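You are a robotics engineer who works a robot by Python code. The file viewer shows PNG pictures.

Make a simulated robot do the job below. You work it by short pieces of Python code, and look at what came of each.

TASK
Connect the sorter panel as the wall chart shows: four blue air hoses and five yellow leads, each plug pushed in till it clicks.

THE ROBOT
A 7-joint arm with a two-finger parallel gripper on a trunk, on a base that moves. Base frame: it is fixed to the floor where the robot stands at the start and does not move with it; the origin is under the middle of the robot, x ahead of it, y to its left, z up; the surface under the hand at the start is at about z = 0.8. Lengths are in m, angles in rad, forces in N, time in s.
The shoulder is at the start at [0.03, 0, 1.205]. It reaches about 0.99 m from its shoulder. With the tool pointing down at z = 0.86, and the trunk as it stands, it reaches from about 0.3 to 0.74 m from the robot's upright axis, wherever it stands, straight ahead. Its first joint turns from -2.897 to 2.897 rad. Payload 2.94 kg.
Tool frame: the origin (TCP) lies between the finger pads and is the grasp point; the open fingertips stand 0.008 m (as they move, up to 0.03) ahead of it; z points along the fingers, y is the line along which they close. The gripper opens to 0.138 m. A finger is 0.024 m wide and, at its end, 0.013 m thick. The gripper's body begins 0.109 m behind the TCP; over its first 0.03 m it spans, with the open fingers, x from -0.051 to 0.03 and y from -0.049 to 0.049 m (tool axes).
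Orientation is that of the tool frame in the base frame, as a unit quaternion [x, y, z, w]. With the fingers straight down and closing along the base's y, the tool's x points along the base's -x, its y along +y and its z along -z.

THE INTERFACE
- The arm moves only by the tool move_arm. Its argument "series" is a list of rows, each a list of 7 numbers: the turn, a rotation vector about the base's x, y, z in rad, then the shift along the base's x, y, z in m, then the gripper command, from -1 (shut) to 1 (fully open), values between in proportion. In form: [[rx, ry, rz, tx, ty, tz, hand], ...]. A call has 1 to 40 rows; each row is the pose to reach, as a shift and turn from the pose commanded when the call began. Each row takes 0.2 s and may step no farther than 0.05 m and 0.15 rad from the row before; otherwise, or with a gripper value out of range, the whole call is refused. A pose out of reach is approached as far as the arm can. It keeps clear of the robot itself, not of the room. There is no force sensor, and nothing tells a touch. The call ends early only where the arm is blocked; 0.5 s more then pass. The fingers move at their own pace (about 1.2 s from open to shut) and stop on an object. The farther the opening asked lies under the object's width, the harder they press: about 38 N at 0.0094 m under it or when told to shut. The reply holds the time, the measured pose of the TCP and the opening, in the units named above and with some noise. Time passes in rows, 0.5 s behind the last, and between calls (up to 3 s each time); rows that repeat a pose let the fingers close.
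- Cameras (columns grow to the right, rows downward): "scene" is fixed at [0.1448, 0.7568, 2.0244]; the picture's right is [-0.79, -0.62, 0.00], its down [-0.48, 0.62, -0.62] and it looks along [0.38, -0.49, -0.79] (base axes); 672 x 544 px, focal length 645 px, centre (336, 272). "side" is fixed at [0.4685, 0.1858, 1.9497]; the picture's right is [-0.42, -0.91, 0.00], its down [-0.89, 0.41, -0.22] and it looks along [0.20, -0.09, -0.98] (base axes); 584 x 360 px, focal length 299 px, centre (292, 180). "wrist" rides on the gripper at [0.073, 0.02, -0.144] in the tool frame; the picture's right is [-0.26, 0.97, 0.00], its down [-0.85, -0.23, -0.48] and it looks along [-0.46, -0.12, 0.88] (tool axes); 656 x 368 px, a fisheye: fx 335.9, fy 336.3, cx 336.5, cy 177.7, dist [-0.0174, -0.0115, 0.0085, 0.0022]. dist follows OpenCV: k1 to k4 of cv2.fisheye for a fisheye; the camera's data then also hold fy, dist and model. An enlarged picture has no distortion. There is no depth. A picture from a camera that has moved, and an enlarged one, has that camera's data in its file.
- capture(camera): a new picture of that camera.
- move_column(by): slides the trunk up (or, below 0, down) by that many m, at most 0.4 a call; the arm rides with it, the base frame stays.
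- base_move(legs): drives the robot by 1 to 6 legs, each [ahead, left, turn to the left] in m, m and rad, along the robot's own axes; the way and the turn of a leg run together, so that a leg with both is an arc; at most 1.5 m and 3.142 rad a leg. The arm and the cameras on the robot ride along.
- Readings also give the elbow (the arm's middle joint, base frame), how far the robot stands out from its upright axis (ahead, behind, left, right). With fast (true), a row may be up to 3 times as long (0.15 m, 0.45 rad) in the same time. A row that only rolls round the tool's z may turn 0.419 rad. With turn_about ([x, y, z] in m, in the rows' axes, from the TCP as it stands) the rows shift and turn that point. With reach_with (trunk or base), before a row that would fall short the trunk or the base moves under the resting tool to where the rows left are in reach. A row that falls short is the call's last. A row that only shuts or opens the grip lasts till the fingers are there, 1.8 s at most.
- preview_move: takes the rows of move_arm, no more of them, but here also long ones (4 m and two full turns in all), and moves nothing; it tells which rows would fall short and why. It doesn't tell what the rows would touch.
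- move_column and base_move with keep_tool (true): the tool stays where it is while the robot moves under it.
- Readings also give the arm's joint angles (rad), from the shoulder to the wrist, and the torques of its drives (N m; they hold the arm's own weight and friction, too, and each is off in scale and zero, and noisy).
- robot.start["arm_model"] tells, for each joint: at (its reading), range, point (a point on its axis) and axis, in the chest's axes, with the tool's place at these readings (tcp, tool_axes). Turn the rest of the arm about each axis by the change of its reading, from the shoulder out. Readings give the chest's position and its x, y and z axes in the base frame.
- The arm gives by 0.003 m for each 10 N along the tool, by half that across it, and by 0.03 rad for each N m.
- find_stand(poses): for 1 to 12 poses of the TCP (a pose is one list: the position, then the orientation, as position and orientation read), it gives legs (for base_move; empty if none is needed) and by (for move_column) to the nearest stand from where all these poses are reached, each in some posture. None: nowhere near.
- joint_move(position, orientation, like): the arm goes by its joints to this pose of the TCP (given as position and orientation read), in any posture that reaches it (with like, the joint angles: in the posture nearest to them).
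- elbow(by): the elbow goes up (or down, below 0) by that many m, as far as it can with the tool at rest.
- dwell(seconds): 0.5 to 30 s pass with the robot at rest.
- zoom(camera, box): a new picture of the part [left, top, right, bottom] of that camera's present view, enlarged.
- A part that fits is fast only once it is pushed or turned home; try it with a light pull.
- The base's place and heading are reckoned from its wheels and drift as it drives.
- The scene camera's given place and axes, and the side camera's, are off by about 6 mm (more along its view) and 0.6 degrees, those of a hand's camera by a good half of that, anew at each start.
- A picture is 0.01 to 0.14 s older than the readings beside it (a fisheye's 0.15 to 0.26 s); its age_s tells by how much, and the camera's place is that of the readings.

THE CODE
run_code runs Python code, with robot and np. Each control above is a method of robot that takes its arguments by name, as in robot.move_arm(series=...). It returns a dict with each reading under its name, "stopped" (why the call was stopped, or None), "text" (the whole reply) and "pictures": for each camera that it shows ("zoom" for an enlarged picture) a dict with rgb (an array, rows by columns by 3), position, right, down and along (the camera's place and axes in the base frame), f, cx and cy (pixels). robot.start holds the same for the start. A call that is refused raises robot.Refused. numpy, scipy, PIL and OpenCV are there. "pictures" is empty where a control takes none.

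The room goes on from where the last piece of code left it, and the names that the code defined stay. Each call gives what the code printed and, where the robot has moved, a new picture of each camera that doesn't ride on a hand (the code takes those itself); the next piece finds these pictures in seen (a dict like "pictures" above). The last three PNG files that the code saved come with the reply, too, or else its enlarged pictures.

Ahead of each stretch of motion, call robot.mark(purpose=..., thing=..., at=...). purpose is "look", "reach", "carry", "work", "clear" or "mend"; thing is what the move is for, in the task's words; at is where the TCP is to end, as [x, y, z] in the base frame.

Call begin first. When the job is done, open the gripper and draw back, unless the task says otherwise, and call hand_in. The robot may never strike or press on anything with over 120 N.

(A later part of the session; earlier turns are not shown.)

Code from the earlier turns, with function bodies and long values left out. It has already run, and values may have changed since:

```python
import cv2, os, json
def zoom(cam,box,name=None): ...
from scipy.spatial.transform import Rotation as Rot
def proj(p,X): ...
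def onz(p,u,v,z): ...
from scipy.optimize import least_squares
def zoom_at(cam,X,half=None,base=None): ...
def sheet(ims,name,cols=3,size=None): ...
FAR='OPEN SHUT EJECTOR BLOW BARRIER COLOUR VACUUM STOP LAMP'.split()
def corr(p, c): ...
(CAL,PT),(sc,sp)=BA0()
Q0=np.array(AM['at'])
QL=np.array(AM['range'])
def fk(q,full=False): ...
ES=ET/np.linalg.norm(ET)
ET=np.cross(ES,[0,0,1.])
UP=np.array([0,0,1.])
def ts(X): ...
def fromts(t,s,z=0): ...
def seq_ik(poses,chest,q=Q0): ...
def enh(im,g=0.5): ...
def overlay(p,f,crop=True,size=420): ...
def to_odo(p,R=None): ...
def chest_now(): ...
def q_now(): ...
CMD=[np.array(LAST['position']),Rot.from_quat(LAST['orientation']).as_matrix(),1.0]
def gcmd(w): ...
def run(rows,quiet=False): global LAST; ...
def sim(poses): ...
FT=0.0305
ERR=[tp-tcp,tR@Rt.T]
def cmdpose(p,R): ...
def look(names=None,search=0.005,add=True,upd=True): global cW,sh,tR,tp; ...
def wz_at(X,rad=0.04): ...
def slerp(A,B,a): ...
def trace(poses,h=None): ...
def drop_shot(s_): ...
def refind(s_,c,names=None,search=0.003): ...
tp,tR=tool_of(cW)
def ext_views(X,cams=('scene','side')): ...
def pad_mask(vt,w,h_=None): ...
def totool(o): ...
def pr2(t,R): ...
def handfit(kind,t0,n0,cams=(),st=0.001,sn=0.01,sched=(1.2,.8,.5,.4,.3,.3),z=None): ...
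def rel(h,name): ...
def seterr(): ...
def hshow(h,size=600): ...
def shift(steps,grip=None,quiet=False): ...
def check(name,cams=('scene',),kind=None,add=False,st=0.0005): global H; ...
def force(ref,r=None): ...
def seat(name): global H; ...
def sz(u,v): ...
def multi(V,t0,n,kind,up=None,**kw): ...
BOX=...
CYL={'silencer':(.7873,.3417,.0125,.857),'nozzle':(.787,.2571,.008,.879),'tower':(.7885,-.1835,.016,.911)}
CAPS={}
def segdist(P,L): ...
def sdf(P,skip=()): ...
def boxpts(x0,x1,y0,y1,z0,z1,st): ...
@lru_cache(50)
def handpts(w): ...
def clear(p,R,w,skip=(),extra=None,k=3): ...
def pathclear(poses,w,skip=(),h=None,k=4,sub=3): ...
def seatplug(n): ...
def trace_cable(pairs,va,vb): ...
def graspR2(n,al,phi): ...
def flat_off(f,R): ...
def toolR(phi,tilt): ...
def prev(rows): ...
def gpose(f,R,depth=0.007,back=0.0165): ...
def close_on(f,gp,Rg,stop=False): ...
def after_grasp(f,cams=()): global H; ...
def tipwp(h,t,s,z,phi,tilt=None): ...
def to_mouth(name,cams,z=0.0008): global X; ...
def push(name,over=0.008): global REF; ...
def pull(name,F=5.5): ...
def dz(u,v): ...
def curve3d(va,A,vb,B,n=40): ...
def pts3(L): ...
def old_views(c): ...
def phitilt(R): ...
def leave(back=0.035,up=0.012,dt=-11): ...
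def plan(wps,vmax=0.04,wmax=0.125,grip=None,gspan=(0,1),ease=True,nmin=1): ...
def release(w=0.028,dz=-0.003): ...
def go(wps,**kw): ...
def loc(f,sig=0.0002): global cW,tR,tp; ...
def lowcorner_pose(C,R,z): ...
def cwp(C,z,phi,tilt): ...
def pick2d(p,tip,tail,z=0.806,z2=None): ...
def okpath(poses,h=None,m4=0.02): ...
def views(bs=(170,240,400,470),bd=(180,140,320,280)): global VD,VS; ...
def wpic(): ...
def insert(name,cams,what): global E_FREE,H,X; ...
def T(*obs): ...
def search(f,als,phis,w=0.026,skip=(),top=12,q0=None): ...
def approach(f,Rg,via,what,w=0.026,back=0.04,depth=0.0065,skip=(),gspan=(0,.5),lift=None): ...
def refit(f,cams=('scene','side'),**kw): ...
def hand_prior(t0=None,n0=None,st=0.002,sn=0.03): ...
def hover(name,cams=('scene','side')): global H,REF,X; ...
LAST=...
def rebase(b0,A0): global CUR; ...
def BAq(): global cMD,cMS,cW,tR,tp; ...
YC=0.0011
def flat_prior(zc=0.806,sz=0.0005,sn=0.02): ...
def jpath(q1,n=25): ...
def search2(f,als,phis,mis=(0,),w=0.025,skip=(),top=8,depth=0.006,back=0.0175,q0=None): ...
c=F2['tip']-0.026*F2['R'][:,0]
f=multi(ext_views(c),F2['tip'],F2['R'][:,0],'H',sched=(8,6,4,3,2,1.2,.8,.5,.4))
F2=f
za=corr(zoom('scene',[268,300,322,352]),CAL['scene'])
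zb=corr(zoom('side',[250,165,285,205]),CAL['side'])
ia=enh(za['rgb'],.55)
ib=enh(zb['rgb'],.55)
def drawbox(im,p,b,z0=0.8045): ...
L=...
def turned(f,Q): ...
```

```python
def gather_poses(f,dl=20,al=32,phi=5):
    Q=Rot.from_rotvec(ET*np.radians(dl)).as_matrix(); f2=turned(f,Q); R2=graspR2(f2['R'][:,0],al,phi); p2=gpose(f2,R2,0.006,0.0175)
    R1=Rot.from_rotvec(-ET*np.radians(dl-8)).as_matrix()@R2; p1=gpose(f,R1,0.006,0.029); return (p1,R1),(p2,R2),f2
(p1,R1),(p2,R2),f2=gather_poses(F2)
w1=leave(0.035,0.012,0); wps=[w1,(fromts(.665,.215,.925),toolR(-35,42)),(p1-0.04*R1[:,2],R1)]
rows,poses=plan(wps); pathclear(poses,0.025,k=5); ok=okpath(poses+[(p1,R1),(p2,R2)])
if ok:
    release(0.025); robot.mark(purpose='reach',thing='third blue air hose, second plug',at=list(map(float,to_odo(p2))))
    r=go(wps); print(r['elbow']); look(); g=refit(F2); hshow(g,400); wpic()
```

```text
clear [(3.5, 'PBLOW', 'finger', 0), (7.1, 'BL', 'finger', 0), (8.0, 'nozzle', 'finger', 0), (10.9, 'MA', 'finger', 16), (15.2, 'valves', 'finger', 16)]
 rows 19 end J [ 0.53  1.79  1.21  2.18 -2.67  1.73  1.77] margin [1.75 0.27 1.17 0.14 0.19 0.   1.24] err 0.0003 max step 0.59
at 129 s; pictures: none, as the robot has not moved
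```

```python
def do_elbow(by):
    global LAST
    r=robot.elbow(by=by); LAST=r; print('elbow',r['elbow'],np.round(r['joint angles'],2),r['stopped'],'err',((np.array(r['position'])-CMD[0])*1000).round(1)); 
    if 'commanded' in r['text']: print(r['text'])
release(0.025); r=go([w1,(w1[0]-0.025*ET-0.01*ES+0.015*UP,toolR(-68,43))],vmax=0.03)
do_elbow(0.33)
wps=[(fromts(.66,.22,.925),toolR(-30,42)),(p1-0.04*R1[:,2],R1)]
rows,poses=plan(wps); pathclear(poses,0.025,k=5)
if okpath(poses+[(p1,R1),(p2,R2)]):
    robot.mark(purpose='reach',thing='third blue air hose, second plug',at=list(map(float,to_odo(p2))))
    r=run(rows); print(r['elbow']); look(); g=refit(F2); hshow(g,400); wpic()
```

```text
t 131.6 rows 6 err mm [-0.1  1.3  1.8] rot [ 0.005  0.001 -0.007] w 0.0249 J [ 1.13  1.56  1.33  1.91 -1.2   0.67 -0.63] tau [1.38, -13.41, 9.37, 1.21, 0.55, -0.72, -0.08] chest z 1.2076
elbow [0.4427, -0.1053, 1.4072] [ 0.6   0.89  0.48  1.91  0.92  0.5  -2.3 ] None err [-0.5  0.8  1.5]
 clear [(10.9, 'MA', 'finger', 13), (15.2, 'valves', 'finger', 13), (28.4, 'c3', 'knuckle', 10), (33.7, 'BARRIER', 'finger', 0), (34.1, 'EJ', 'finger', 12)]
 rows 16 end J [ 0.52  1.8   1.21  2.17  0.46 -1.73 -1.38] margin [1.74 0.26 1.28 0.14 1.61 0.   0.37] err 0.0003 max step 0.4
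at 134 s; pictures: scene, side
```

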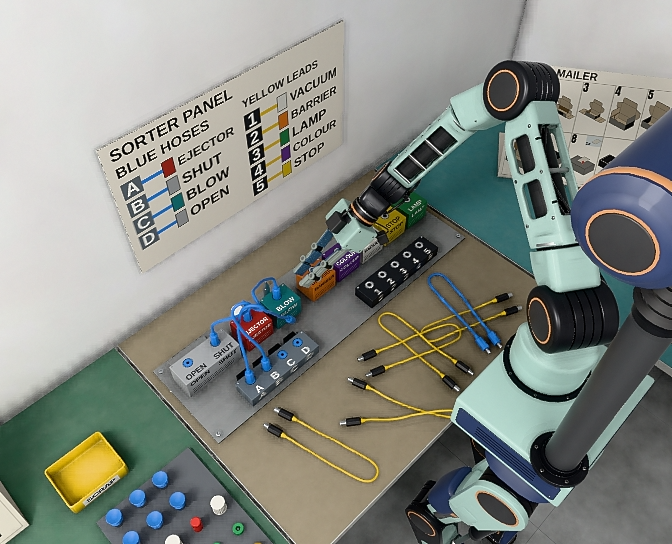

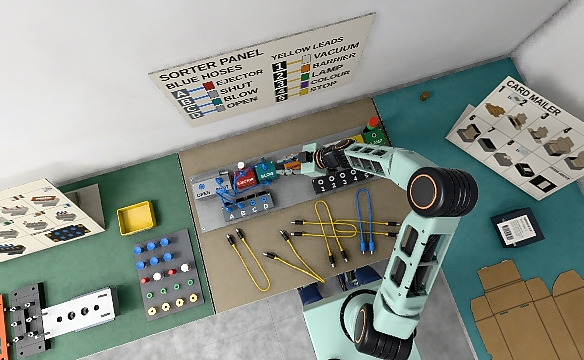

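```python
def ik3(p,R,q,j3,ch=None):
    """IK with the third joint held"""
    cp,cR=ch or chest_now(); pl=cR.T@(p-cp); Rl=cR.T@R; idx=[0,1,3,4,5,6]
    def res(x):
        qq=np.insert(x,2,j3); pp,RR=fk(qq); return np.r_[pp-pl,0.3*Rot.from_matrix(RR@Rl.T).as_rotvec()]
    s=least_squares(res,np.clip(q[idx],QL[idx,0]+1e-6,QL[idx,1]-1e-6),bounds=(QL[idx,0],QL[idx,1])); return np.insert(s.x,2,j3),np.linalg.norm(s.fun)
pre=(p1-0.04*R1[:,2],R1); print(sim(poses)[:,:7].round(1)[::2].tolist())
for j3 in (-0.8,-0.4,0,0.4):
    for seed in ([0,1,0,2.2,0.9,-0.8,0.3],[0,1,0,2.2,-2,0.8,3]):
        q,e=ik3(*pre,np.array(seed,float),j3)
        if e<1e-4: print(j3,q.round(2),end=' '); pathclear(jpath(q),0.025,k=2,sub=1)
for via in ([(fromts(.66,.2,.93),toolR(-60,60)),(fromts(.65,.26,.91),toolR(0,55))],[(fromts(.68,.22,.95),toolR(-40,15)),(fromts(.66,.28,.93),toolR(15,20))],[(fromts(.68,.22,.95),toolR(-30,5)),(fromts(.66,.28,.94),toolR(25,15))]):
    rows,poses=plan(via+[pre]); okpath(poses+[(p1,R1),(p2,R2)]); pathclear(poses,0.025,k=3,sub=1)
```

```text
[[0.6, 0.9, 0.5, 2.0, 1.0, 0.4, -2.3], [1.0, 1.1, 1.0, 2.2, 1.3, -0.2, -2.6], [1.1, 1.5, 1.3, 2.3, 0.9, -0.7, -2.2], [1.0, 1.6, 1.3, 2.4, 0.6, -1.1, -1.9], [0.7, 1.7, 1.3, 2.4, 0.5, -1.5, -1.7], [0.4, 1.8, 1.3, 2.2, 0.6, -1.9, -1.5], [0.3, 1.8, 1.3, 2.1, 0.6, -2.0, -1.4]]
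-0.8 [-1.51  1.16 -0.8   2.12  1.54 -0.13 -0.46]  clear [(-82.8, 'table', 'finger', 14), (-45.6, 'plate', 'finger', 7)]
-0.8 [-1.51  1.16 -0.8   2.13 -1.6   0.12  2.68]  clear [(-72.3, 'table', 'finger', 11), (-36.4, 'plate', 'finger', 18)]
-0.4 [-1.15  0.95 -0.4   2.12  1.43 -0.51 -0.56]  clear [(-42.7, 'plate', 'finger', 14), (-39.9, 'table', 'finger', 14)]
-0.4 [-1.15  0.95 -0.4   2.13 -1.71  0.51  2.58]  clear [(-31.7, 'table', 'finger', 12), (-12.3, 'plate', 'finger', 18)]
0 [-0.79  0.89  0.    2.12  1.34 -0.81 -0.65]  clear [(-23.1, 'MA', 'knuckle', 15), (-20.3, 'BL', 'finger', 5)]
0 [-0.79  0.89  0.    2.13 -1.8   0.81  2.49]  clear [(-8.2, 'table', 'finger', 14), (1.9, 'MA', 'finger', 23)]
0.4 [-0.42  0.95  0.4   2.12  1.24 -1.1  -0.75]  clear [(-26.2, 'BL', 'finger', 9), (-8.4, 'MA', 'knuckle', 17)]
0.4 [-0.42  0.95  0.4   2.13 -1.9   1.1   2.39]  clear [(0.9, 'MA', 'finger', 23), (4.4, 'table', 'finger', 16)]
 rows 19 end J [ 0.52  1.8   1.21  2.17  0.46 -1.73 -1.38] margin [1.4  0.   1.21 0.06 1.63 0.   0.  ] err 0.0126 max step 0.41
 clear [(10.9, 'MA', 'finger', 16), (15.2, 'valves', 'finger', 16), (23.2, 'c3', 'knuckle', 12)]
 rows 23 end J [-1.05  1.02 -0.48  2.17  0.65 -0.47  0.25] margin [1.27 0.78 1.66 0.39 1.91 1.54 0.75] err 0.0 max step 0.41
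 clear [(2.1, 'c3', 'knuckle', 14), (10.9, 'MA', 'finger', 20), (15.2, 'valves', 'finger', 20)]
 rows 26 end J [-1.15  1.08 -0.58  2.17  0.52 -0.41  0.45] margin [1.27 0.76 1.66 0.39 1.92 1.42 0.76] err 0.0 max step 0.35
 clear [(1.3, 'c3', 'knuckle', 17), (10.9, 'MA', 'finger', 23), (13.9, 'c1', 'body', 17)]
at 134 s; pictures: none, as the robot has not moved
```

```python
rows,poses=plan([(fromts(.66,.21,.945),toolR(-40,16)),(fromts(.635,.27,.925),toolR(12,22)),pre]); pathclear(poses,0.025,k=3)
if okpath(poses+[(p1,R1),(p2,R2)]):
    robot.mark(purpose='reach',thing='third blue air hose, second plug',at=list(map(float,to_odo(p2))))
    r=run(rows); print(r['elbow']); look(); g=refit(F2); hshow(g,400); wpic()
```

```text
clear [(10.9, 'MA', 'finger', 19), (15.2, 'valves', 'finger', 19), (22.1, 'c3', 'knuckle', 15)]
 rows 22 end J [-0.97  1.   -0.4   2.17  0.72 -0.51  0.14] margin [1.27 0.8  1.66 0.36 1.64 1.5  0.74] err 0.0 max step 0.46
t 138.8 rows 20 err mm [-0.4 -0.8  3.1] rot [ 0.006 -0.009  0.   ] w 0.0249 J [-1.59  1.24 -0.89  2.13  1.21 -0.02 -0.07] tau [1.88, -14.0, -8.24, 1.22, -0.09, -1.14, -0.13] chest z 1.2056
[0.2682, 0.4216, 1.3025]
shot 48 OPEN(-0.0,-4.4) C(0.8,-2.9) D(0.7,-2.7) n1(0.4,-1.8) n2(0.4,-1.7) n3(0.3,-1.5) n4(0.2,-1.4)
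 pnp [ 1.9  0.3 -2.4  0.2  2.1 -0.2] cost 9.9 true-cmd [0.7 2.6 1.7] [ 3.7 -7.6 -0.3]
 moved [-0.2  0.2  0.3] n [-0.008  0.    -0.001] [0.36, 0.25, 0.42]
at 139 s; pictures: scene, side, sheet.png, w.png
```

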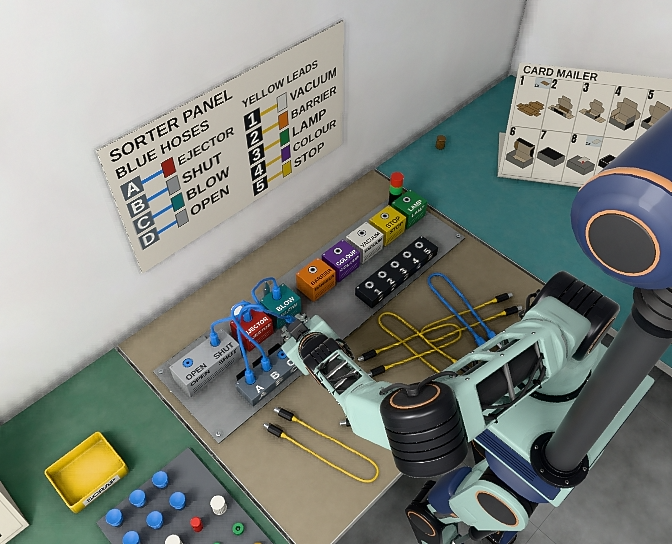

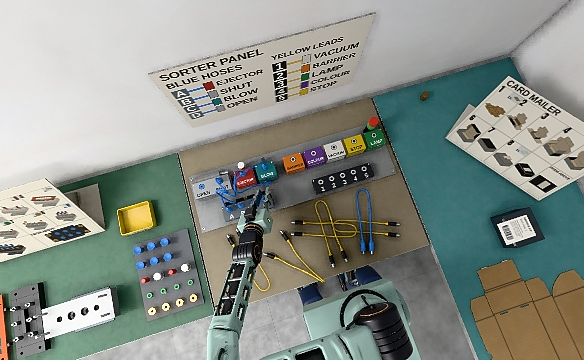

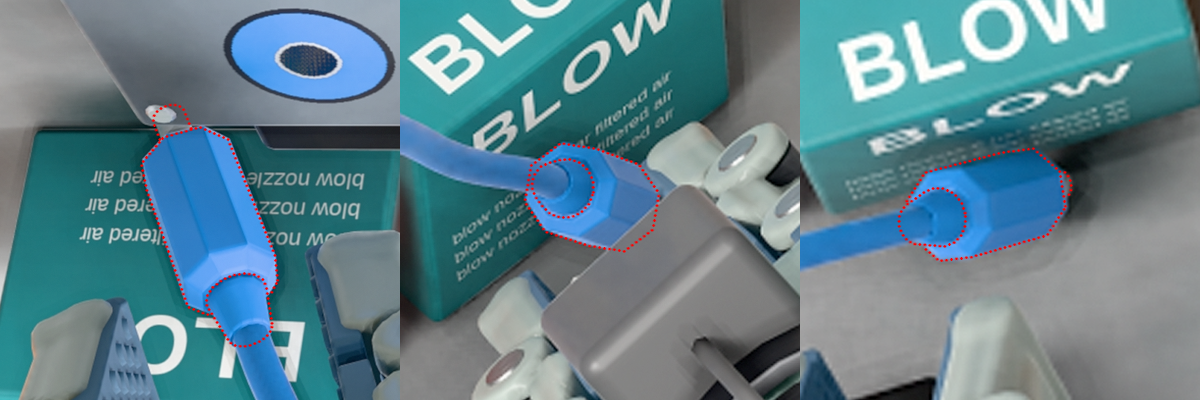

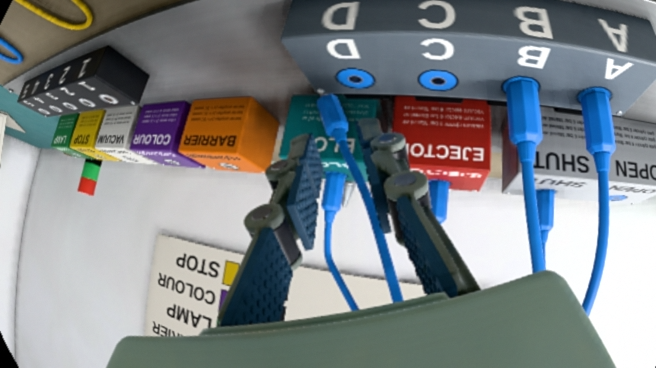

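```python
(p1,R1),(p2,R2),f2=gather_poses(g); REF=LAST
pm=(p1+p2)/2+0.003*UP
rows,poses=plan([cmdpose(p1,R1),cmdpose(pm,slerp(R1,R2,0.7)),cmdpose(p2,R2)],vmax=0.012,wmax=0.06); print([clear(p+ERR[0],R,0.025,skip=('c3',),k=1) for p,R in poses[2:]])
if okpath(poses):
    r=run(rows); force(REF); look(add=False); print('tcp off',(tR.T@(tp-p2)*1000).round(1))
    Q=Rot.from_rotvec(ET*np.radians(12)).as_matrix(); g2=refit(turned(g,Q)); print('in tool: grip',(tR.T@(g2['tip']-0.031*g2['R'][:,0]-tp)*1000).round(1),'n',(tR.T@g2['R'][:,0]).round(3)); hshow(g2,500)
```

```text
[[(3.8, 'valves', 'finger')], [(2.6, 'valves', 'finger')], [(4.1, 'valves', 'finger')], [(5.1, 'valves', 'finger')], [(5.5, 'valves', 'finger')], [(4.1, 'valves', 'finger')], [(3.4, 'valves', 'finger')], [(3.3, 'valves', 'finger')]]
 rows 10 end J [-0.98  1.   -0.42  2.17  0.7  -0.48  0.15] margin [1.29 0.81 1.68 0.39 1.66 1.52 2.85] err 0.0 max step 0.12
t 141.1 rows 10 err mm [-0.1  0.5  1.4] rot [ 0.004 -0.008 -0.003] w 0.0249 J [-0.98  0.99 -0.42  2.18  0.7  -0.49  0.16] tau [1.78, -15.3, -4.7, -0.25, 0.22, -1.15, 0.0] chest z 1.2031
 force on hand t,s,z [ 1.7 -3.2 -0.5]
shot 49 C(2.3,-1.6) D(2.3,-1.9) n1(2.0,-2.7) n2(1.8,-2.7) n3(1.9,-2.7)
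 pnp [ 1.5 -1.  -1.6  0.2 -0.8 -0.9] cost 9.8 true-cmd [0.2 2.4 0.2] [ 2.6 -6.  -3.6]
tcp off [ 1.4 -0.1  0.8]
 moved [ 0.9 -3.6 -2.5] n [ 0.024 -0.036  0.017] [0.18, 0.07, 0.29]
in tool: grip [-6.4  3.6 28.7] n [ 0.48  -0.166  0.861]
at 141 s; pictures: scene, side, sheet.png
```

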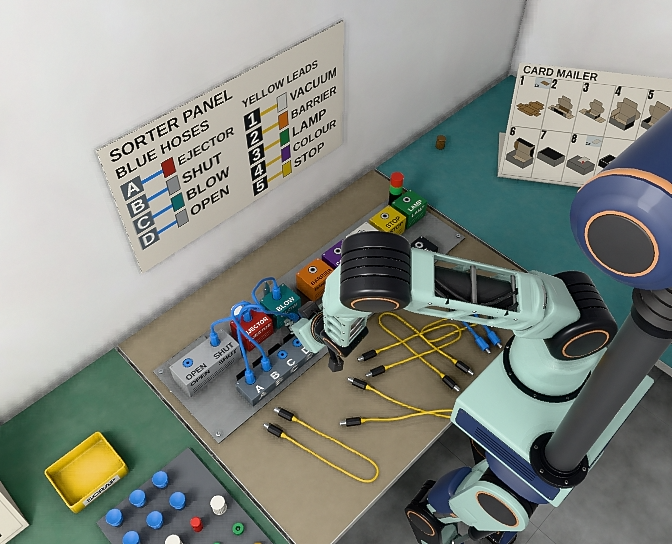

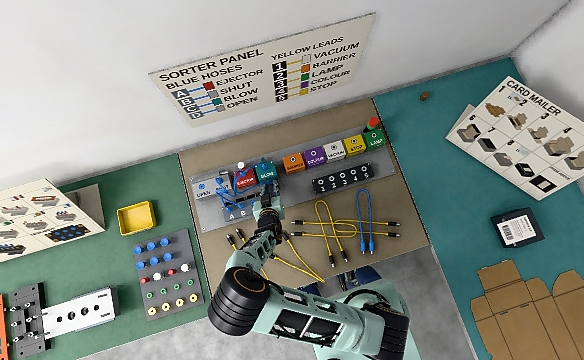

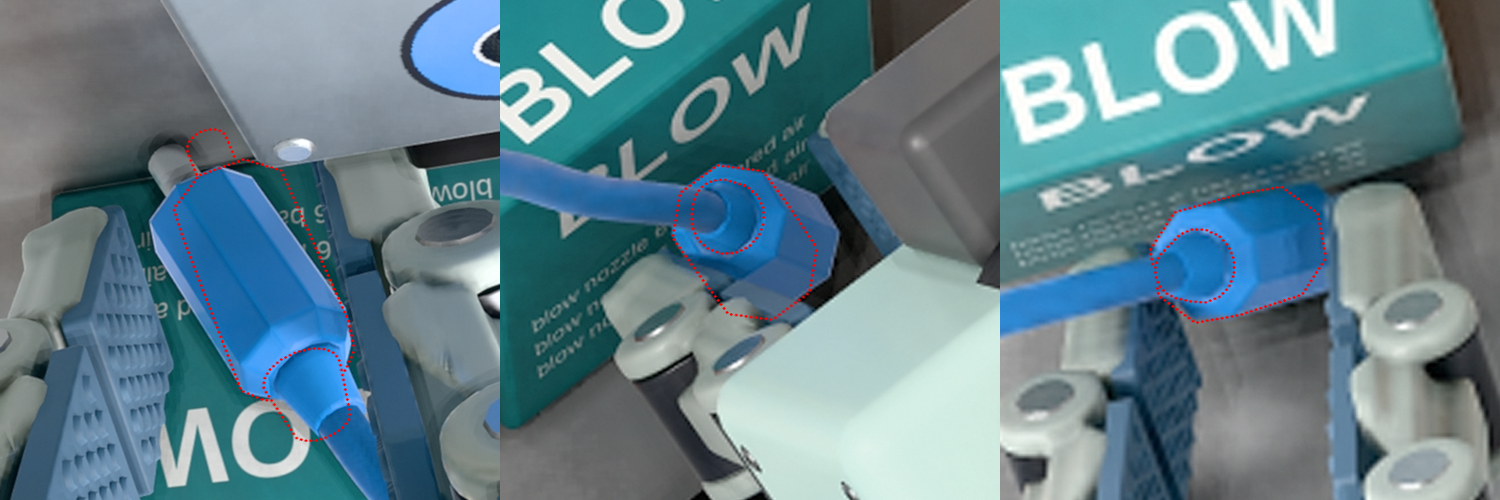

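```python
import inspect
look(add=False); 
G0=fromts(0.700,0.255,0.825)
V=[wz_at(G0,0.05)]+[corr(zoom_at(c,G0,half=40 if c=='scene' else 24),CAL[c]) for c in ('scene','side')]
sheet([cv2.resize(enh(v['rgb'],0.8),(660,int(660*v['rgb'].shape[0]/v['rgb'].shape[1]))) for v in V],'sheet',cols=3); print([v['rgb'].shape for v in V])
wpic()
print(ts(tp),tp[2],phitilt(tR)[:2])
print(ts(g2['tip']),g2['tip'][2],ts(g2['R'][:,0]),g2['R'][2,0])
```

```text
shot 50 C(2.3,-1.6) D(2.3,-1.9) n1(2.0,-2.7) n2(1.8,-2.7) n3(1.9,-2.7)
 pnp [ 1.5 -1.  -1.6  0.2 -0.8 -0.9] cost 9.7 true-cmd [0.2 2.4 0.2] [ 2.7 -6.  -3.6]
[(656, 656, 3), (544, 672, 3), (360, 584, 3)]
[0.6731 0.2594] 0.8491792193589797 (np.float64(5.174985497432101), np.float64(43.551971727093076))
[0.704  0.2481] 0.803738396666874 [ 0.2114 -0.3274] -0.9209247825402623
at 141 s; pictures: sheet.png, w.png
```

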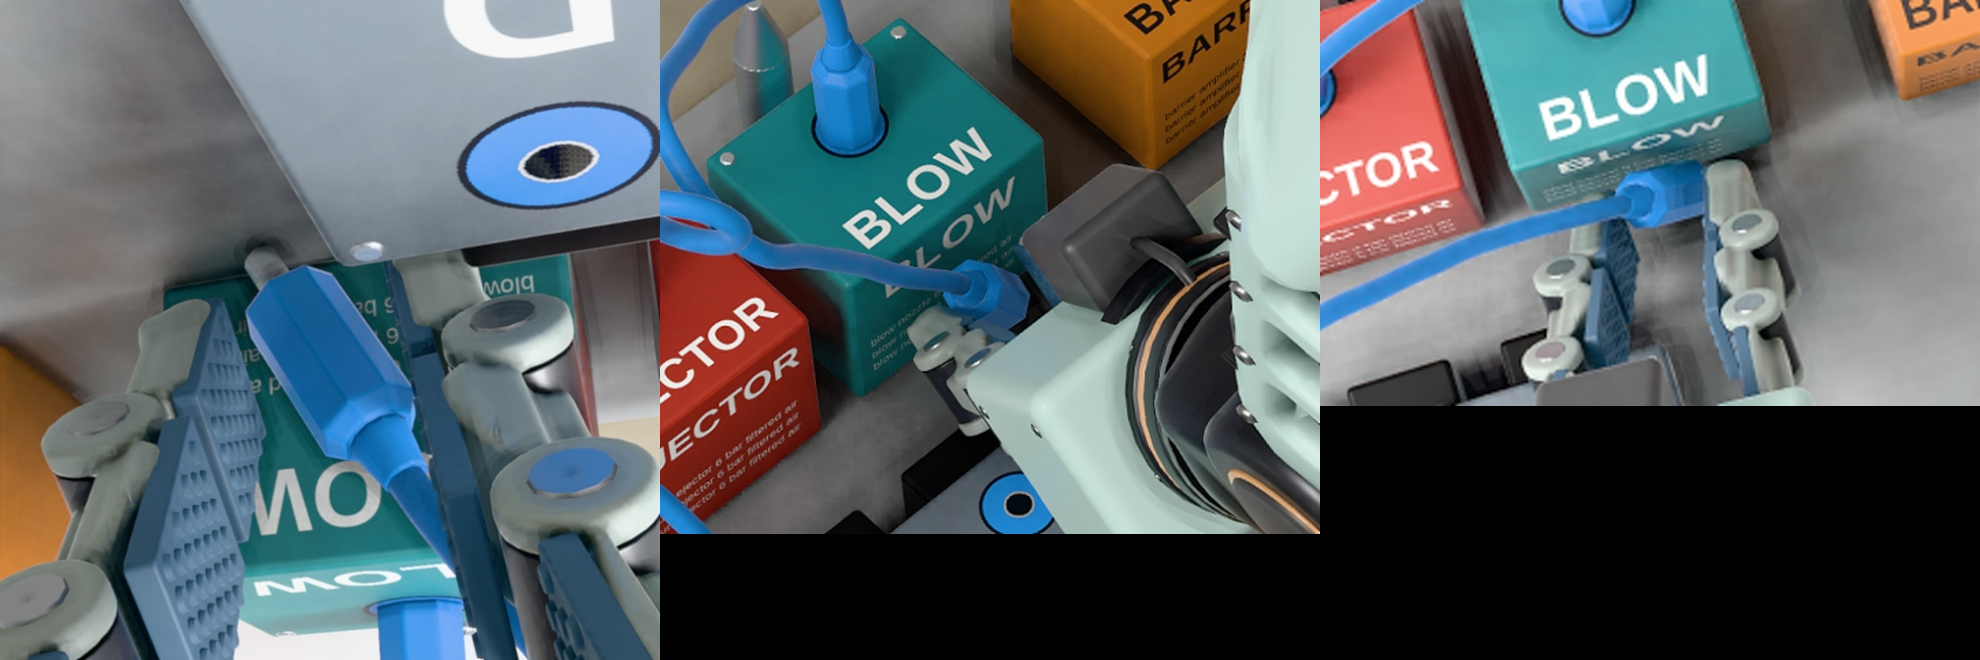

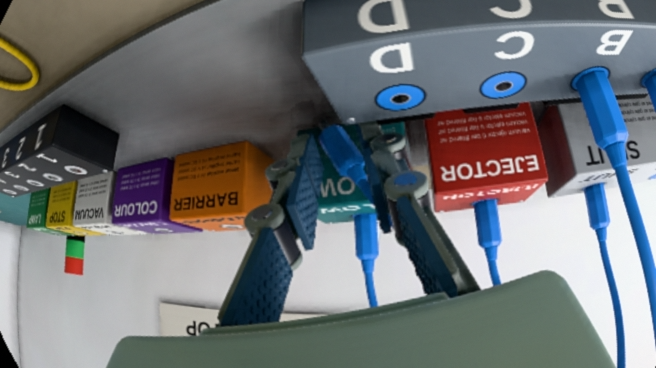

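```python
k0=656/660;k1=672/660;k2=584/660
tail=T((V[0],(400*k0,468*k0)),(V[1],(280*k1,283*k1)),(V[2],(300*k2,207*k2)))
tip0=onz(V[0],256*k0,250*k0,0.8062); print(ts(tip0),np.linalg.norm(tip0-tail))
n=(tip0-tail)/np.linalg.norm(tip0-tail)
pr=lambda t,R:np.r_[(t[2]-0.8063)/0.001]
c=tip0-0.026*n; Vv=[wz_at(c)]+ext_views(c)
g3=multi(Vv,tip0,n,'H',prior=pr,sched=(3,2,1.2,.8,.5,.4)); hshow(g3,600)
print('in tool: tip',(tR.T@(g3['tip']-tp)*1000).round(1),'n',(tR.T@g3['R'][:,0]).round(3))
```

```text
pt [0.6963 0.2678] 0.8487 [0.0019 0.0035 0.0024]
[0.6998 0.2429] 0.04944971486617329
 plug tip t,s [0.7032 0.2421] z 0.8057 n t,s [ 0.176 -0.477] nz -0.861 q [0.58, 0.11, 0.26]
in tool: tip [ 8.  -7.9 54.5] n [ 0.471 -0.325  0.82 ]
at 141 s; pictures: sheet.png
```

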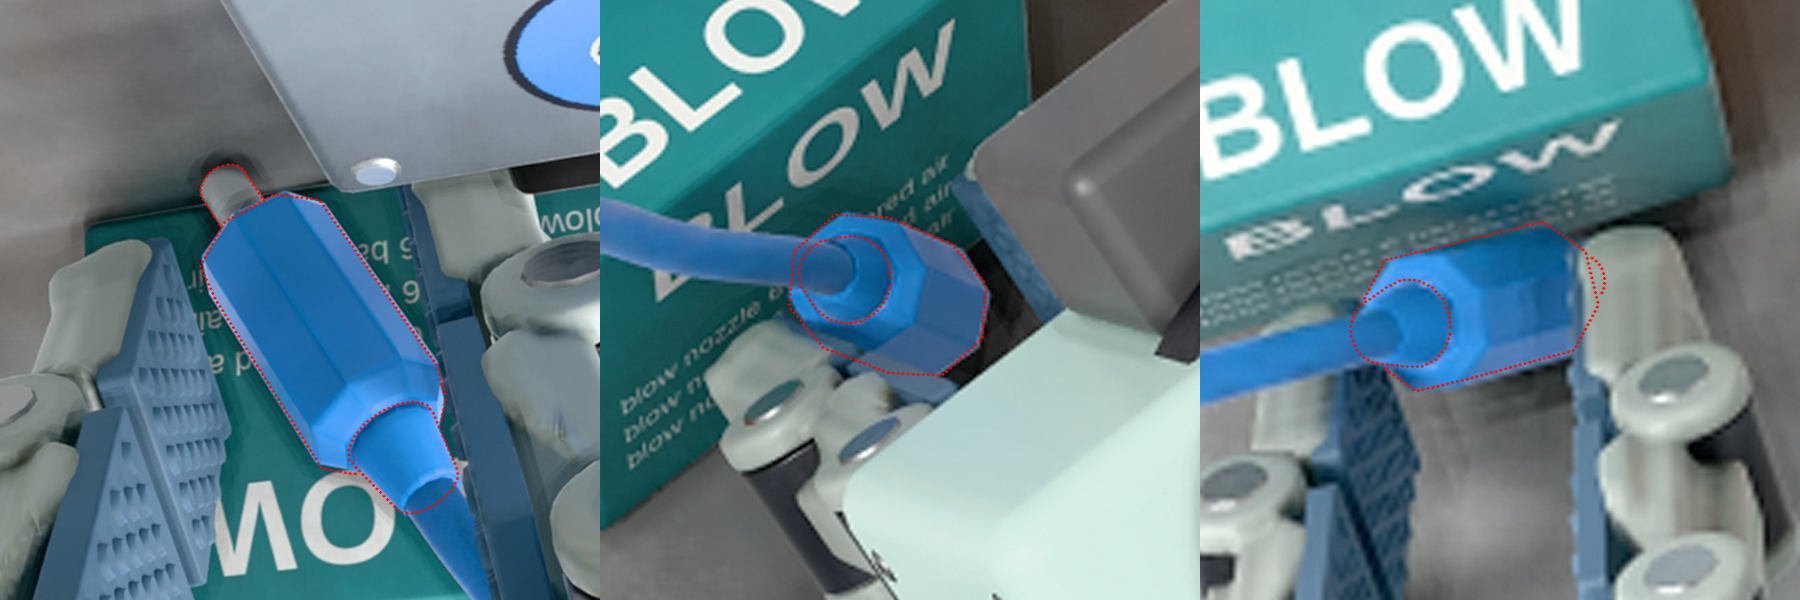

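```python
print(FT,YC, list(BOX.keys()), list(CYL.keys()), list(CAPS.keys()))
print('now',clear(tp,tR,0.025,('c3',)))
o=search2(g3,(30,35,40,45),range(-70,31,10),mis=(-12,-6,0,6,12),w=0.024,skip=('c3',),top=14,q0=q_now())
```

```text
0.0305 0.0011 ['plate', 'OS', 'EJ', 'BL', 'MA', 'valves', 'MB', 'cyl', 'rod', 'BARRIER', 'COLOUR', 'VACUUM', 'STOP', 'LAMP'] ['silencer', 'nozzle', 'tower'] ['PEJECTOR', 'c1', 'PA', 'PSHUT', 'c2', 'PB', 'PBLOW', 'c3']
now [(2.1, 'valves', 'finger'), (4.5, 'MA', 'knuckle'), (5.2, 'BL', 'finger')]
-2.4 al 30 phi 0 mis -12 flat -9 lean [-0.64  0.2 ] [-0.85  0.95 -0.28  2.14  0.92 -0.51 -0.34] 0.0 [(0.0, 'valves', 'knuckle'), (0.2, 'MA', 'knuckle'), (5.2, 'BL', 'finger')]
-3.0 al 30 phi -10 mis -12 flat -18 lean [-0.61  0.14] [-0.8   0.91 -0.29  2.16  0.72 -0.45 -0.34] 0.0 [(-0.6, 'MA', 'knuckle'), (1.7, 'BL', 'finger'), (1.9, 'valves', 'knuckle')]
-3.6 al 35 phi -20 mis -12 flat 18 lean [-0.63  0.05] [-0.63  0.88 -0.17  2.22  0.5  -0.58 -0.39] 0.0 [(-1.5, 'MA', 'knuckle'), (-1.3, 'BL', 'finger'), (4.1, 'valves', 'knuckle')]
-3.9 al 30 phi -20 mis -12 flat 18 lean [-0.57  0.09] [-0.68  0.86 -0.22  2.17  0.61 -0.41 -0.48] 0.0 [(-1.5, 'BL', 'finger'), (0.2, 'MA', 'knuckle'), (4.8, 'valves', 'knuckle')]
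-3.9 al 30 phi 10 mis -12 flat 0 lean [-0.66  0.27] [-1.05  1.04 -0.43  2.1   1.09 -0.44 -0.21] 0.0 [(-1.5, 'valves', 'knuckle'), (2.8, 'MA', 'knuckle'), (3.3, 'BL', 'finger')]
-4.0 al 35 phi 0 mis -12 flat -9 lean [-0.71  0.18] [-0.83  0.98 -0.23  2.17  0.84 -0.66 -0.24] 0.0 [(-1.9, 'MA', 'knuckle'), (-1.5, 'valves', 'knuckle'), (5.5, 'BL', 'finger')]
-4.4 al 40 phi 30 mis -6 flat 19 lean [-0.73  0.52] [-0.95  1.19 -0.14  1.86  1.59 -0.97 -0.4 ] 0.0 [(-3.4, 'BL', 'finger'), (-2.9, 'valves', 'knuckle'), (2.0, 'MA', 'finger')]
-4.4 al 30 phi -20 mis -6 flat 18 lean [-0.59  0.17] [-0.79  0.9  -0.27  2.14  0.84 -0.43 -0.65] 0.0 [(-2.9, 'MA', 'knuckle'), (-1.2, 'BL', 'finger'), (1.4, 'valves', 'knuckle')]
-4.4 al 30 phi -10 mis -6 flat -18 lean [-0.62  0.22] [-0.94  0.97 -0.37  2.12  0.97 -0.42 -0.52] 0.0 [(-2.9, 'MA', 'knuckle'), (-1.4, 'valves', 'knuckle'), (2.1, 'BL', 'finger')]
-4.5 al 40 phi 30 mis 0 flat 19 lean [-0.69  0.58] [-0.96  1.23 -0.15  1.77  1.73 -1.01 -0.59] 0.0 [(-4.0, 'BL', 'finger'), (-2.4, 'valves', 'finger'), (-1.9, 'c2', 'body')]
-4.6 al 30 phi 20 mis -12 flat 9 lean [-0.67  0.35] [-0.94  1.03 -0.26  2.04  1.34 -0.62 -0.34] 0.0 [(-2.2, 'valves', 'knuckle'), (-0.2, 'BL', 'finger'), (5.9, 'plate', 'finger')]
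-4.6 al 35 phi 30 mis 0 flat 19 lean [-0.64  0.59] [-0.94  1.18 -0.15  1.77  1.78 -0.94 -0.67] 0.0 [(-4.3, 'BL', 'finger'), (-3.4, 'c2', 'body'), (-0.5, 'valves', 'knuckle')]
-4.7 al 30 phi 0 mis -6 flat -9 lean [-0.64  0.29] [-0.97  1.   -0.35  2.08  1.19 -0.48 -0.55] 0.0 [(-3.2, 'valves', 'knuckle'), (-0.7, 'MA', 'knuckle'), (4.2, 'plate', 'finger')]
-4.8 al 35 phi -10 mis -12 flat -18 lean [-0.67  0.11] [-0.77  0.93 -0.24  2.21  0.64 -0.62 -0.27] 0.0 [(-2.7, 'MA', 'knuckle'), (0.5, 'valves', 'knuckle'), (2.0, 'BL', 'finger')]
at 141 s; pictures: none, as the robot has not moved
```

```python
def gcand(f,al,phi,m,depth,back):
    n=f['R'][:,0]; G=f['tip']-0.031*n; R0=graspR2(n,al,phi); u=np.cross(R0[:,1],n)
    Q=Rot.from_rotvec(u/np.linalg.norm(u)*np.radians(m)).as_matrix(); return G+Q@(gpose(f,R0,depth,back)-G),Q@R0
out=[]
for al in (26,30,34):
  for phi in range(-10,41,5):
    for m in (-9,-6,-3,0):
      for depth in (0.005,0.007,0.009):
        for back in (0.0175,0.020):
            p,R=gcand(g3,al,phi,m,depth,back); c=clear(p,R,0.020,('c3',)); out.append((c[0][0],al,phi,m,depth,back,c,p,R))
for m in (-9,-6,-3,0):
    L=sorted([o for o in out if o[3]==m],key=lambda x:-x[0])[:5]
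    for o in L:
        q,e=seq_ik([(o[7],o[8])],chest_now(),q_now())[0]; print(o[:7],'flat',round(flat_off(g3,o[8])),np.round(phitilt(o[8])[:2]),q.round(2))
    print()
```

```text
(3.0, 26, -5, -9, 0.007, 0.02, [(3.0, 'BL', 'finger'), (3.0, 'MA', 'knuckle'), (3.3, 'valves', 'finger')]) flat -14 [-6. 35.] [-0.98  0.96 -0.44  2.09  1.06 -0.29 -0.51]
(2.7, 26, 0, -9, 0.009, 0.02, [(2.7, 'BL', 'finger'), (3.0, 'valves', 'knuckle'), (5.4, 'MA', 'knuckle')]) flat -9 [-2. 37.] [-0.99  0.98 -0.43  2.07  1.19 -0.32 -0.55]
(2.2, 26, 0, -9, 0.007, 0.02, [(2.2, 'valves', 'finger'), (3.6, 'MA', 'knuckle'), (4.6, 'BL', 'finger')]) flat -9 [-2. 37.] [-0.99  0.97 -0.43  2.07  1.19 -0.32 -0.55]
(2.2, 26, 5, -9, 0.009, 0.02, [(2.2, 'BL', 'finger'), (2.3, 'valves', 'knuckle'), (6.4, 'MA', 'knuckle')]) flat -5 [ 3. 39.] [-0.99  0.99 -0.4   2.05  1.31 -0.37 -0.59]
(2.0, 26, 5, -9, 0.007, 0.02, [(2.0, 'valves', 'knuckle'), (4.2, 'BL', 'finger'), (4.5, 'MA', 'knuckle')]) flat -5 [ 3. 39.] [-0.99  0.98 -0.4   2.06  1.3  -0.37 -0.58]

(1.8, 26, -5, -6, 0.007, 0.02, [(1.8, 'valves', 'knuckle'), (2.0, 'MA', 'knuckle'), (3.2, 'BL', 'finger')]) flat -14 [-6. 36.] [-1.09  1.02 -0.54  2.06  1.23 -0.23 -0.62]
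(1.6, 26, -10, -6, 0.007, 0.02, [(1.6, 'BL', 'finger'), (1.6, 'MA', 'knuckle'), (2.7, 'valves', 'knuckle')]) flat -18 [-11.  33.] [-0.88  0.93 -0.32  2.07  1.21 -0.37 -0.81]
(1.4, 26, 0, -6, 0.009, 0.02, [(1.4, 'valves', 'knuckle'), (2.9, 'BL', 'finger'), (4.7, 'MA', 'knuckle')]) flat -9 [-1. 38.] [-1.1   1.03 -0.53  2.04  1.39 -0.26 -0.7 ]
(1.2, 26, -5, -6, 0.009, 0.02, [(1.2, 'BL', 'finger'), (2.1, 'valves', 'knuckle'), (3.8, 'MA', 'knuckle')]) flat -14 [-6. 36.] [-1.1   1.02 -0.55  2.05  1.23 -0.22 -0.62]
(1.1, 26, 0, -6, 0.007, 0.02, [(1.1, 'valves', 'knuckle'), (2.9, 'MA', 'knuckle'), (4.8, 'BL', 'finger')]) flat -9 [-1. 38.] [-1.09  1.03 -0.51  2.04  1.39 -0.28 -0.7 ]

(0.5, 26, -10, -3, 0.007, 0.02, [(0.5, 'MA', 'knuckle'), (1.0, 'valves', 'knuckle'), (1.8, 'BL', 'finger')]) flat -18 [-10.  34.] [-0.91  0.95 -0.32  2.05  1.35 -0.4  -0.94]
(0.4, 26, -5, -3, 0.009, 0.02, [(0.4, 'valves', 'knuckle'), (1.4, 'BL', 'finger'), (3.0, 'MA', 'knuckle')]) flat -14 [-5. 37.] [-1.33  1.19 -0.79  2.03  1.34 -0.   -0.57]
(0.2, 26, -5, -3, 0.007, 0.02, [(0.2, 'valves', 'knuckle'), (1.2, 'MA', 'knuckle'), (3.4, 'BL', 'finger')]) flat -14 [-5. 37.] [-1.32  1.19 -0.78  2.03  1.36 -0.02 -0.6 ]
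(0.1, 30, -10, -3, 0.009, 0.02, [(0.1, 'BL', 'finger'), (0.3, 'valves', 'knuckle'), (0.5, 'MA', 'knuckle')]) flat -18 [-10.  38.] [-0.85  0.95 -0.25  2.09  1.15 -0.52 -0.76]
(-0.2, 26, -10, -3, 0.009, 0.02, [(-0.2, 'BL', 'finger'), (1.2, 'valves', 'knuckle'), (2.2, 'MA', 'knuckle')]) flat -18 [-10.  34.] [-0.91  0.95 -0.33  2.04  1.36 -0.4  -0.95]

(-0.5, 26, -10, 0, 0.009, 0.02, [(-0.5, 'valves', 'knuckle'), (0.0, 'BL', 'finger'), (1.3, 'MA', 'knuckle')]) flat -18 [-10.  35.] [-0.93  0.97 -0.32  2.02  1.48 -0.44 -1.06]
(-0.6, 26, -10, 0, 0.007, 0.02, [(-0.6, 'valves', 'knuckle'), (-0.4, 'MA', 'knuckle'), (2.0, 'BL', 'finger')]) flat -18 [-10.  35.] [-0.93  0.97 -0.32  2.02  1.47 -0.45 -1.05]
(-1.2, 26, -5, 0, 0.009, 0.02, [(-1.2, 'valves', 'knuckle'), (1.6, 'BL', 'finger'), (2.5, 'MA', 'knuckle')]) flat -14 [-5. 38.] [-0.91  0.98 -0.28  2.    1.54 -0.51 -1.04]
(-1.4, 30, -10, 0, 0.009, 0.02, [(-1.4, 'valves', 'knuckle'), (-0.3, 'MA', 'knuckle'), (0.3, 'BL', 'finger')]) flat -18 [-10.  39.] [-0.88  0.97 -0.26  2.06  1.26 -0.55 -0.86]
(-1.5, 26, -5, 0, 0.007, 0.02, [(-1.5, 'valves', 'knuckle'), (0.6, 'MA', 'knuckle'), (3.6, 'BL', 'finger')]) flat -14 [-5. 38.] [-0.91  0.98 -0.28  2.    1.53 -0.51 -1.03]
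at 141 s; pictures: none, as the robot has not moved
```

```python
def Lcont(f,p,R):
    t=R.T@(f['tip']-p); n=R.T@f['R'][:,0]; u=np.cross(n,[0,1,0]); u/=np.linalg.norm(u)
    a=np.linspace(0.013,0.041,57); best=[]
    for o in (-0.00325,0.00325):
        P=t-a[:,None]*n+o*u; m=(np.abs(P[:,0])<=0.012)&(P[:,2]<=FT); best+=list(a[m])
    return (min(best)*1000,max(best)*1000) if best else (0,0)
print('now',Lcont(g3,tp,tR))
out=[]
for al in (26,30,34):
  for phi in range(-10,21,5):
    for m in (-15,-12,-9):
      for depth in (0.007,0.009,0.011):
        for back in (0.015,0.0165,0.018):
            p,R=gcand(g3,al,phi,m,depth,back); c=clear(p,R,0.022,('c3',)); out.append((c[0][0],al,phi,m,depth,back,c,p,R))
for m in (-15,-12,-9):
    L=sorted([o for o in out if o[3]==m and o[0]>0.4],key=lambda x:Lcont(g3,x[7],x[8])[0]-0.5*x[0])[:6]
    for o in L:
        q,e=seq_ik([(o[7],o[8])],chest_now(),q_now())[0]; print(o[:7],np.round(Lcont(g3,o[7],o[8]),1),'flat',round(flat_off(g3,o[8])),np.round(phitilt(o[8])[:2]),q.round(2))
    print()
```

```text
now (np.float64(27.500000000000004), np.float64(41.0))
(1.0, 26, 0, -15, 0.009, 0.015, [(1.0, 'valves', 'knuckle'), (1.4, 'BL', 'finger'), (4.8, 'MA', 'knuckle')]) [19.5 41. ] flat -9 [-3. 36.] [-0.82  0.92 -0.3   2.12  0.86 -0.39 -0.31]
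(1.5, 26, -5, -15, 0.007, 0.015, [(1.5, 'valves', 'knuckle'), (1.8, 'BL', 'finger'), (2.2, 'MA', 'knuckle')]) [20.5 41. ] flat -14 [-7. 34.] [-0.8   0.9  -0.31  2.13  0.76 -0.36 -0.31]
(1.8, 26, 5, -15, 0.009, 0.0165, [(1.8, 'valves', 'knuckle'), (2.0, 'BL', 'finger'), (6.3, 'MA', 'knuckle')]) [21. 41.] flat -5 [ 2. 38.] [-0.96  0.97 -0.42  2.11  0.86 -0.34 -0.15]
(0.7, 26, 0, -15, 0.007, 0.015, [(0.7, 'valves', 'knuckle'), (2.9, 'MA', 'knuckle'), (3.3, 'BL', 'finger')]) [20.5 41. ] flat -9 [-3. 36.] [-0.82  0.92 -0.3   2.12  0.86 -0.39 -0.31]
(1.6, 26, 0, -15, 0.009, 0.0165, [(1.6, 'BL', 'finger'), (2.4, 'valves', 'knuckle'), (5.3, 'MA', 'knuckle')]) [21. 41.] flat -9 [-3. 36.] [-0.82  0.92 -0.31  2.12  0.86 -0.39 -0.31]
(1.3, 30, 0, -15, 0.009, 0.0165, [(1.3, 'valves', 'knuckle'), (1.9, 'BL', 'finger'), (3.5, 'MA', 'knuckle')]) [21.5 41. ] flat -9 [-3. 40.] [-0.89  0.96 -0.36  2.15  0.72 -0.46 -0.11]

(0.9, 26, 0, -12, 0.009, 0.0165, [(0.9, 'valves', 'knuckle'), (1.8, 'BL', 'finger'), (4.7, 'MA', 'knuckle')]) [21. 41.] flat -9 [-2. 37.] [-0.9   0.95 -0.36  2.09  1.01 -0.36 -0.42]
(1.4, 26, -5, -12, 0.007, 0.0165, [(1.4, 'valves', 'knuckle'), (2.0, 'MA', 'knuckle'), (2.1, 'BL', 'finger')]) [22. 41.] flat -14 [-7. 34.] [-0.88  0.93 -0.37  2.11  0.9  -0.33 -0.4 ]
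(2.1, 26, 0, -12, 0.009, 0.018, [(2.1, 'BL', 'finger'), (2.3, 'valves', 'knuckle'), (5.2, 'MA', 'knuckle')]) [22.5 41. ] flat -9 [-2. 37.] [-0.9   0.94 -0.36  2.09  1.02 -0.36 -0.42]
(1.7, 26, 5, -12, 0.009, 0.018, [(1.7, 'valves', 'knuckle'), (2.0, 'BL', 'finger'), (6.2, 'MA', 'knuckle')]) [22.5 41. ] flat -5 [ 2. 39.] [-1.07  1.02 -0.52  2.08  1.   -0.27 -0.22]
(0.6, 26, -10, -12, 0.007, 0.0165, [(0.6, 'BL', 'finger'), (1.6, 'MA', 'knuckle'), (2.3, 'valves', 'knuckle')]) [22. 41.] flat -18 [-11.  32.] [-0.86  0.92 -0.37  2.11  0.79 -0.3  -0.39]
(0.6, 26, 0, -12, 0.007, 0.0165, [(0.6, 'valves', 'knuckle'), (2.8, 'MA', 'knuckle'), (3.8, 'BL', 'finger')]) [22. 41.] flat -9 [-2. 37.] [-0.9   0.94 -0.36  2.1   1.01 -0.36 -0.42]

(0.6, 26, -10, -9, 0.007, 0.0165, [(0.6, 'MA', 'knuckle'), (0.7, 'valves', 'knuckle'), (0.7, 'BL', 'finger')]) [22. 41.] flat -18 [-11.  33.] [-0.95  0.95 -0.44  2.09  0.92 -0.27 -0.48]
(0.8, 26, 0, -9, 0.009, 0.018, [(0.8, 'valves', 'knuckle'), (2.3, 'BL', 'finger'), (4.6, 'MA', 'knuckle')]) [22.5 41. ] flat -9 [-2. 37.] [-0.99  0.98 -0.43  2.07  1.18 -0.32 -0.55]
(0.6, 26, -5, -9, 0.009, 0.018, [(0.6, 'BL', 'finger'), (1.5, 'valves', 'knuckle'), (3.6, 'MA', 'knuckle')]) [22.5 41. ] flat -14 [-6. 35.] [-0.98  0.97 -0.45  2.08  1.05 -0.29 -0.51]
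(0.5, 30, -5, -9, 0.009, 0.018, [(0.5, 'valves', 'knuckle'), (0.9, 'BL', 'finger'), (1.8, 'MA', 'knuckle')]) [23. 41.] flat -14 [-6. 39.] [-0.89  0.95 -0.33  2.12  0.95 -0.46 -0.44]
(1.2, 26, -5, -9, 0.007, 0.018, [(1.2, 'valves', 'knuckle'), (1.8, 'MA', 'knuckle'), (2.6, 'BL', 'finger')]) [23.5 41. ] flat -14 [-6. 35.] [-0.98  0.97 -0.44  2.08  1.05 -0.29 -0.51]
(0.9, 26, -10, -9, 0.007, 0.018, [(0.9, 'BL', 'finger'), (1.3, 'MA', 'knuckle'), (2.1, 'valves', 'knuckle')]) [23.5 41. ] flat -18 [-11.  33.] [-0.95  0.95 -0.44  2.09  0.93 -0.26 -0.48]
at 141 s; pictures: none, as the robot has not moved
```

```python
p,R=gcand(g3,30,0,-13,0.009,0.0175); print(clear(p,R,0.0215,('c3',)),Lcont(g3,p,R),'move',(tR.T@(p-tp)*1000).round(1),np.degrees(Rot.from_matrix(R@tR.T).magnitude()))
rows,poses=plan([cmdpose(p,R)],vmax=0.006,wmax=0.06,grip=gcmd(0.0215),gspan=(0,0.01)); print(len(rows)); okpath(poses); pathclear([(a+ERR[0],ERR[1]@b) for a,b in poses],0.0215,('c3',))
REF=LAST
robot.mark(purpose='reach',thing='second plug of the BLOW hose',at=list(map(float,to_odo(p))))
run(rows+[rows[-1][:6]+[-1.0]]); force(REF)
look(add=False); c=g3['tip']-0.026*g3['R'][:,0]; Vv=[wz_at(c)]+ext_views(c)
g4=multi(Vv,g3['tip'],g3['R'][:,0],'H',sched=(4,3,2,1.2,.8,.5,.4)); hshow(g4,600)
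print('in tool: tip',(tR.T@(g4['tip']-tp)*1000).round(1),'n',(tR.T@g4['R'][:,0]).round(3))
```

```text
[(1.4, 'valves', 'knuckle'), (2.2, 'BL', 'finger'), (3.5, 'MA', 'knuckle')] (np.float64(22.5), np.float64(41.0)) move [-2.9  0.7  4.2] 10.829766789280455
6
 rows 6 end J [-1.04  1.01 -0.5   2.14  0.67 -0.37  0.02] margin [1.82 1.05 2.06 0.39 2.17 1.54 2.86] err 0.0 max step 0.04
 clear [(1.4, 'valves', 'knuckle', 5), (2.2, 'BL', 'finger', 5), (3.5, 'MA', 'knuckle', 3), (7.3, 'plate', 'finger', 5)]
t 143.3 rows 7 err mm [-1.7 -0.4  3.7] rot [-0.    -0.01  -0.007] w 0.0185 J [-1.05  1.01 -0.51  2.14  0.68 -0.37  0.02] tau [-0.25, -14.0, -3.95, -1.54, -0.15, -0.47, 0.0] chest z 1.2032
 force on hand t,s,z [-1.8 -1.7  5.3]
shot 51 C(0.0,-1.9) D(0.2,-1.5) n1(1.1,-1.5) n2(1.2,-1.8) n3(1.3,-2.0)
 pnp [ 1.3  0.1 -1.2  0.4 -0.4  1.8] cost 8.0 true-cmd [-0.1  0.5  2.7] [  0.1 -14.1  -5.8]
 plug tip t,s [0.7034 0.2393] z 0.8059 n t,s [ 0.186 -0.462] nz -0.867 q [0.43, 0.07, 0.13]
in tool: tip [11.9 -5.9 52.8] n [ 0.487 -0.207  0.849]
at 143 s; pictures: scene, side, sheet.png
```

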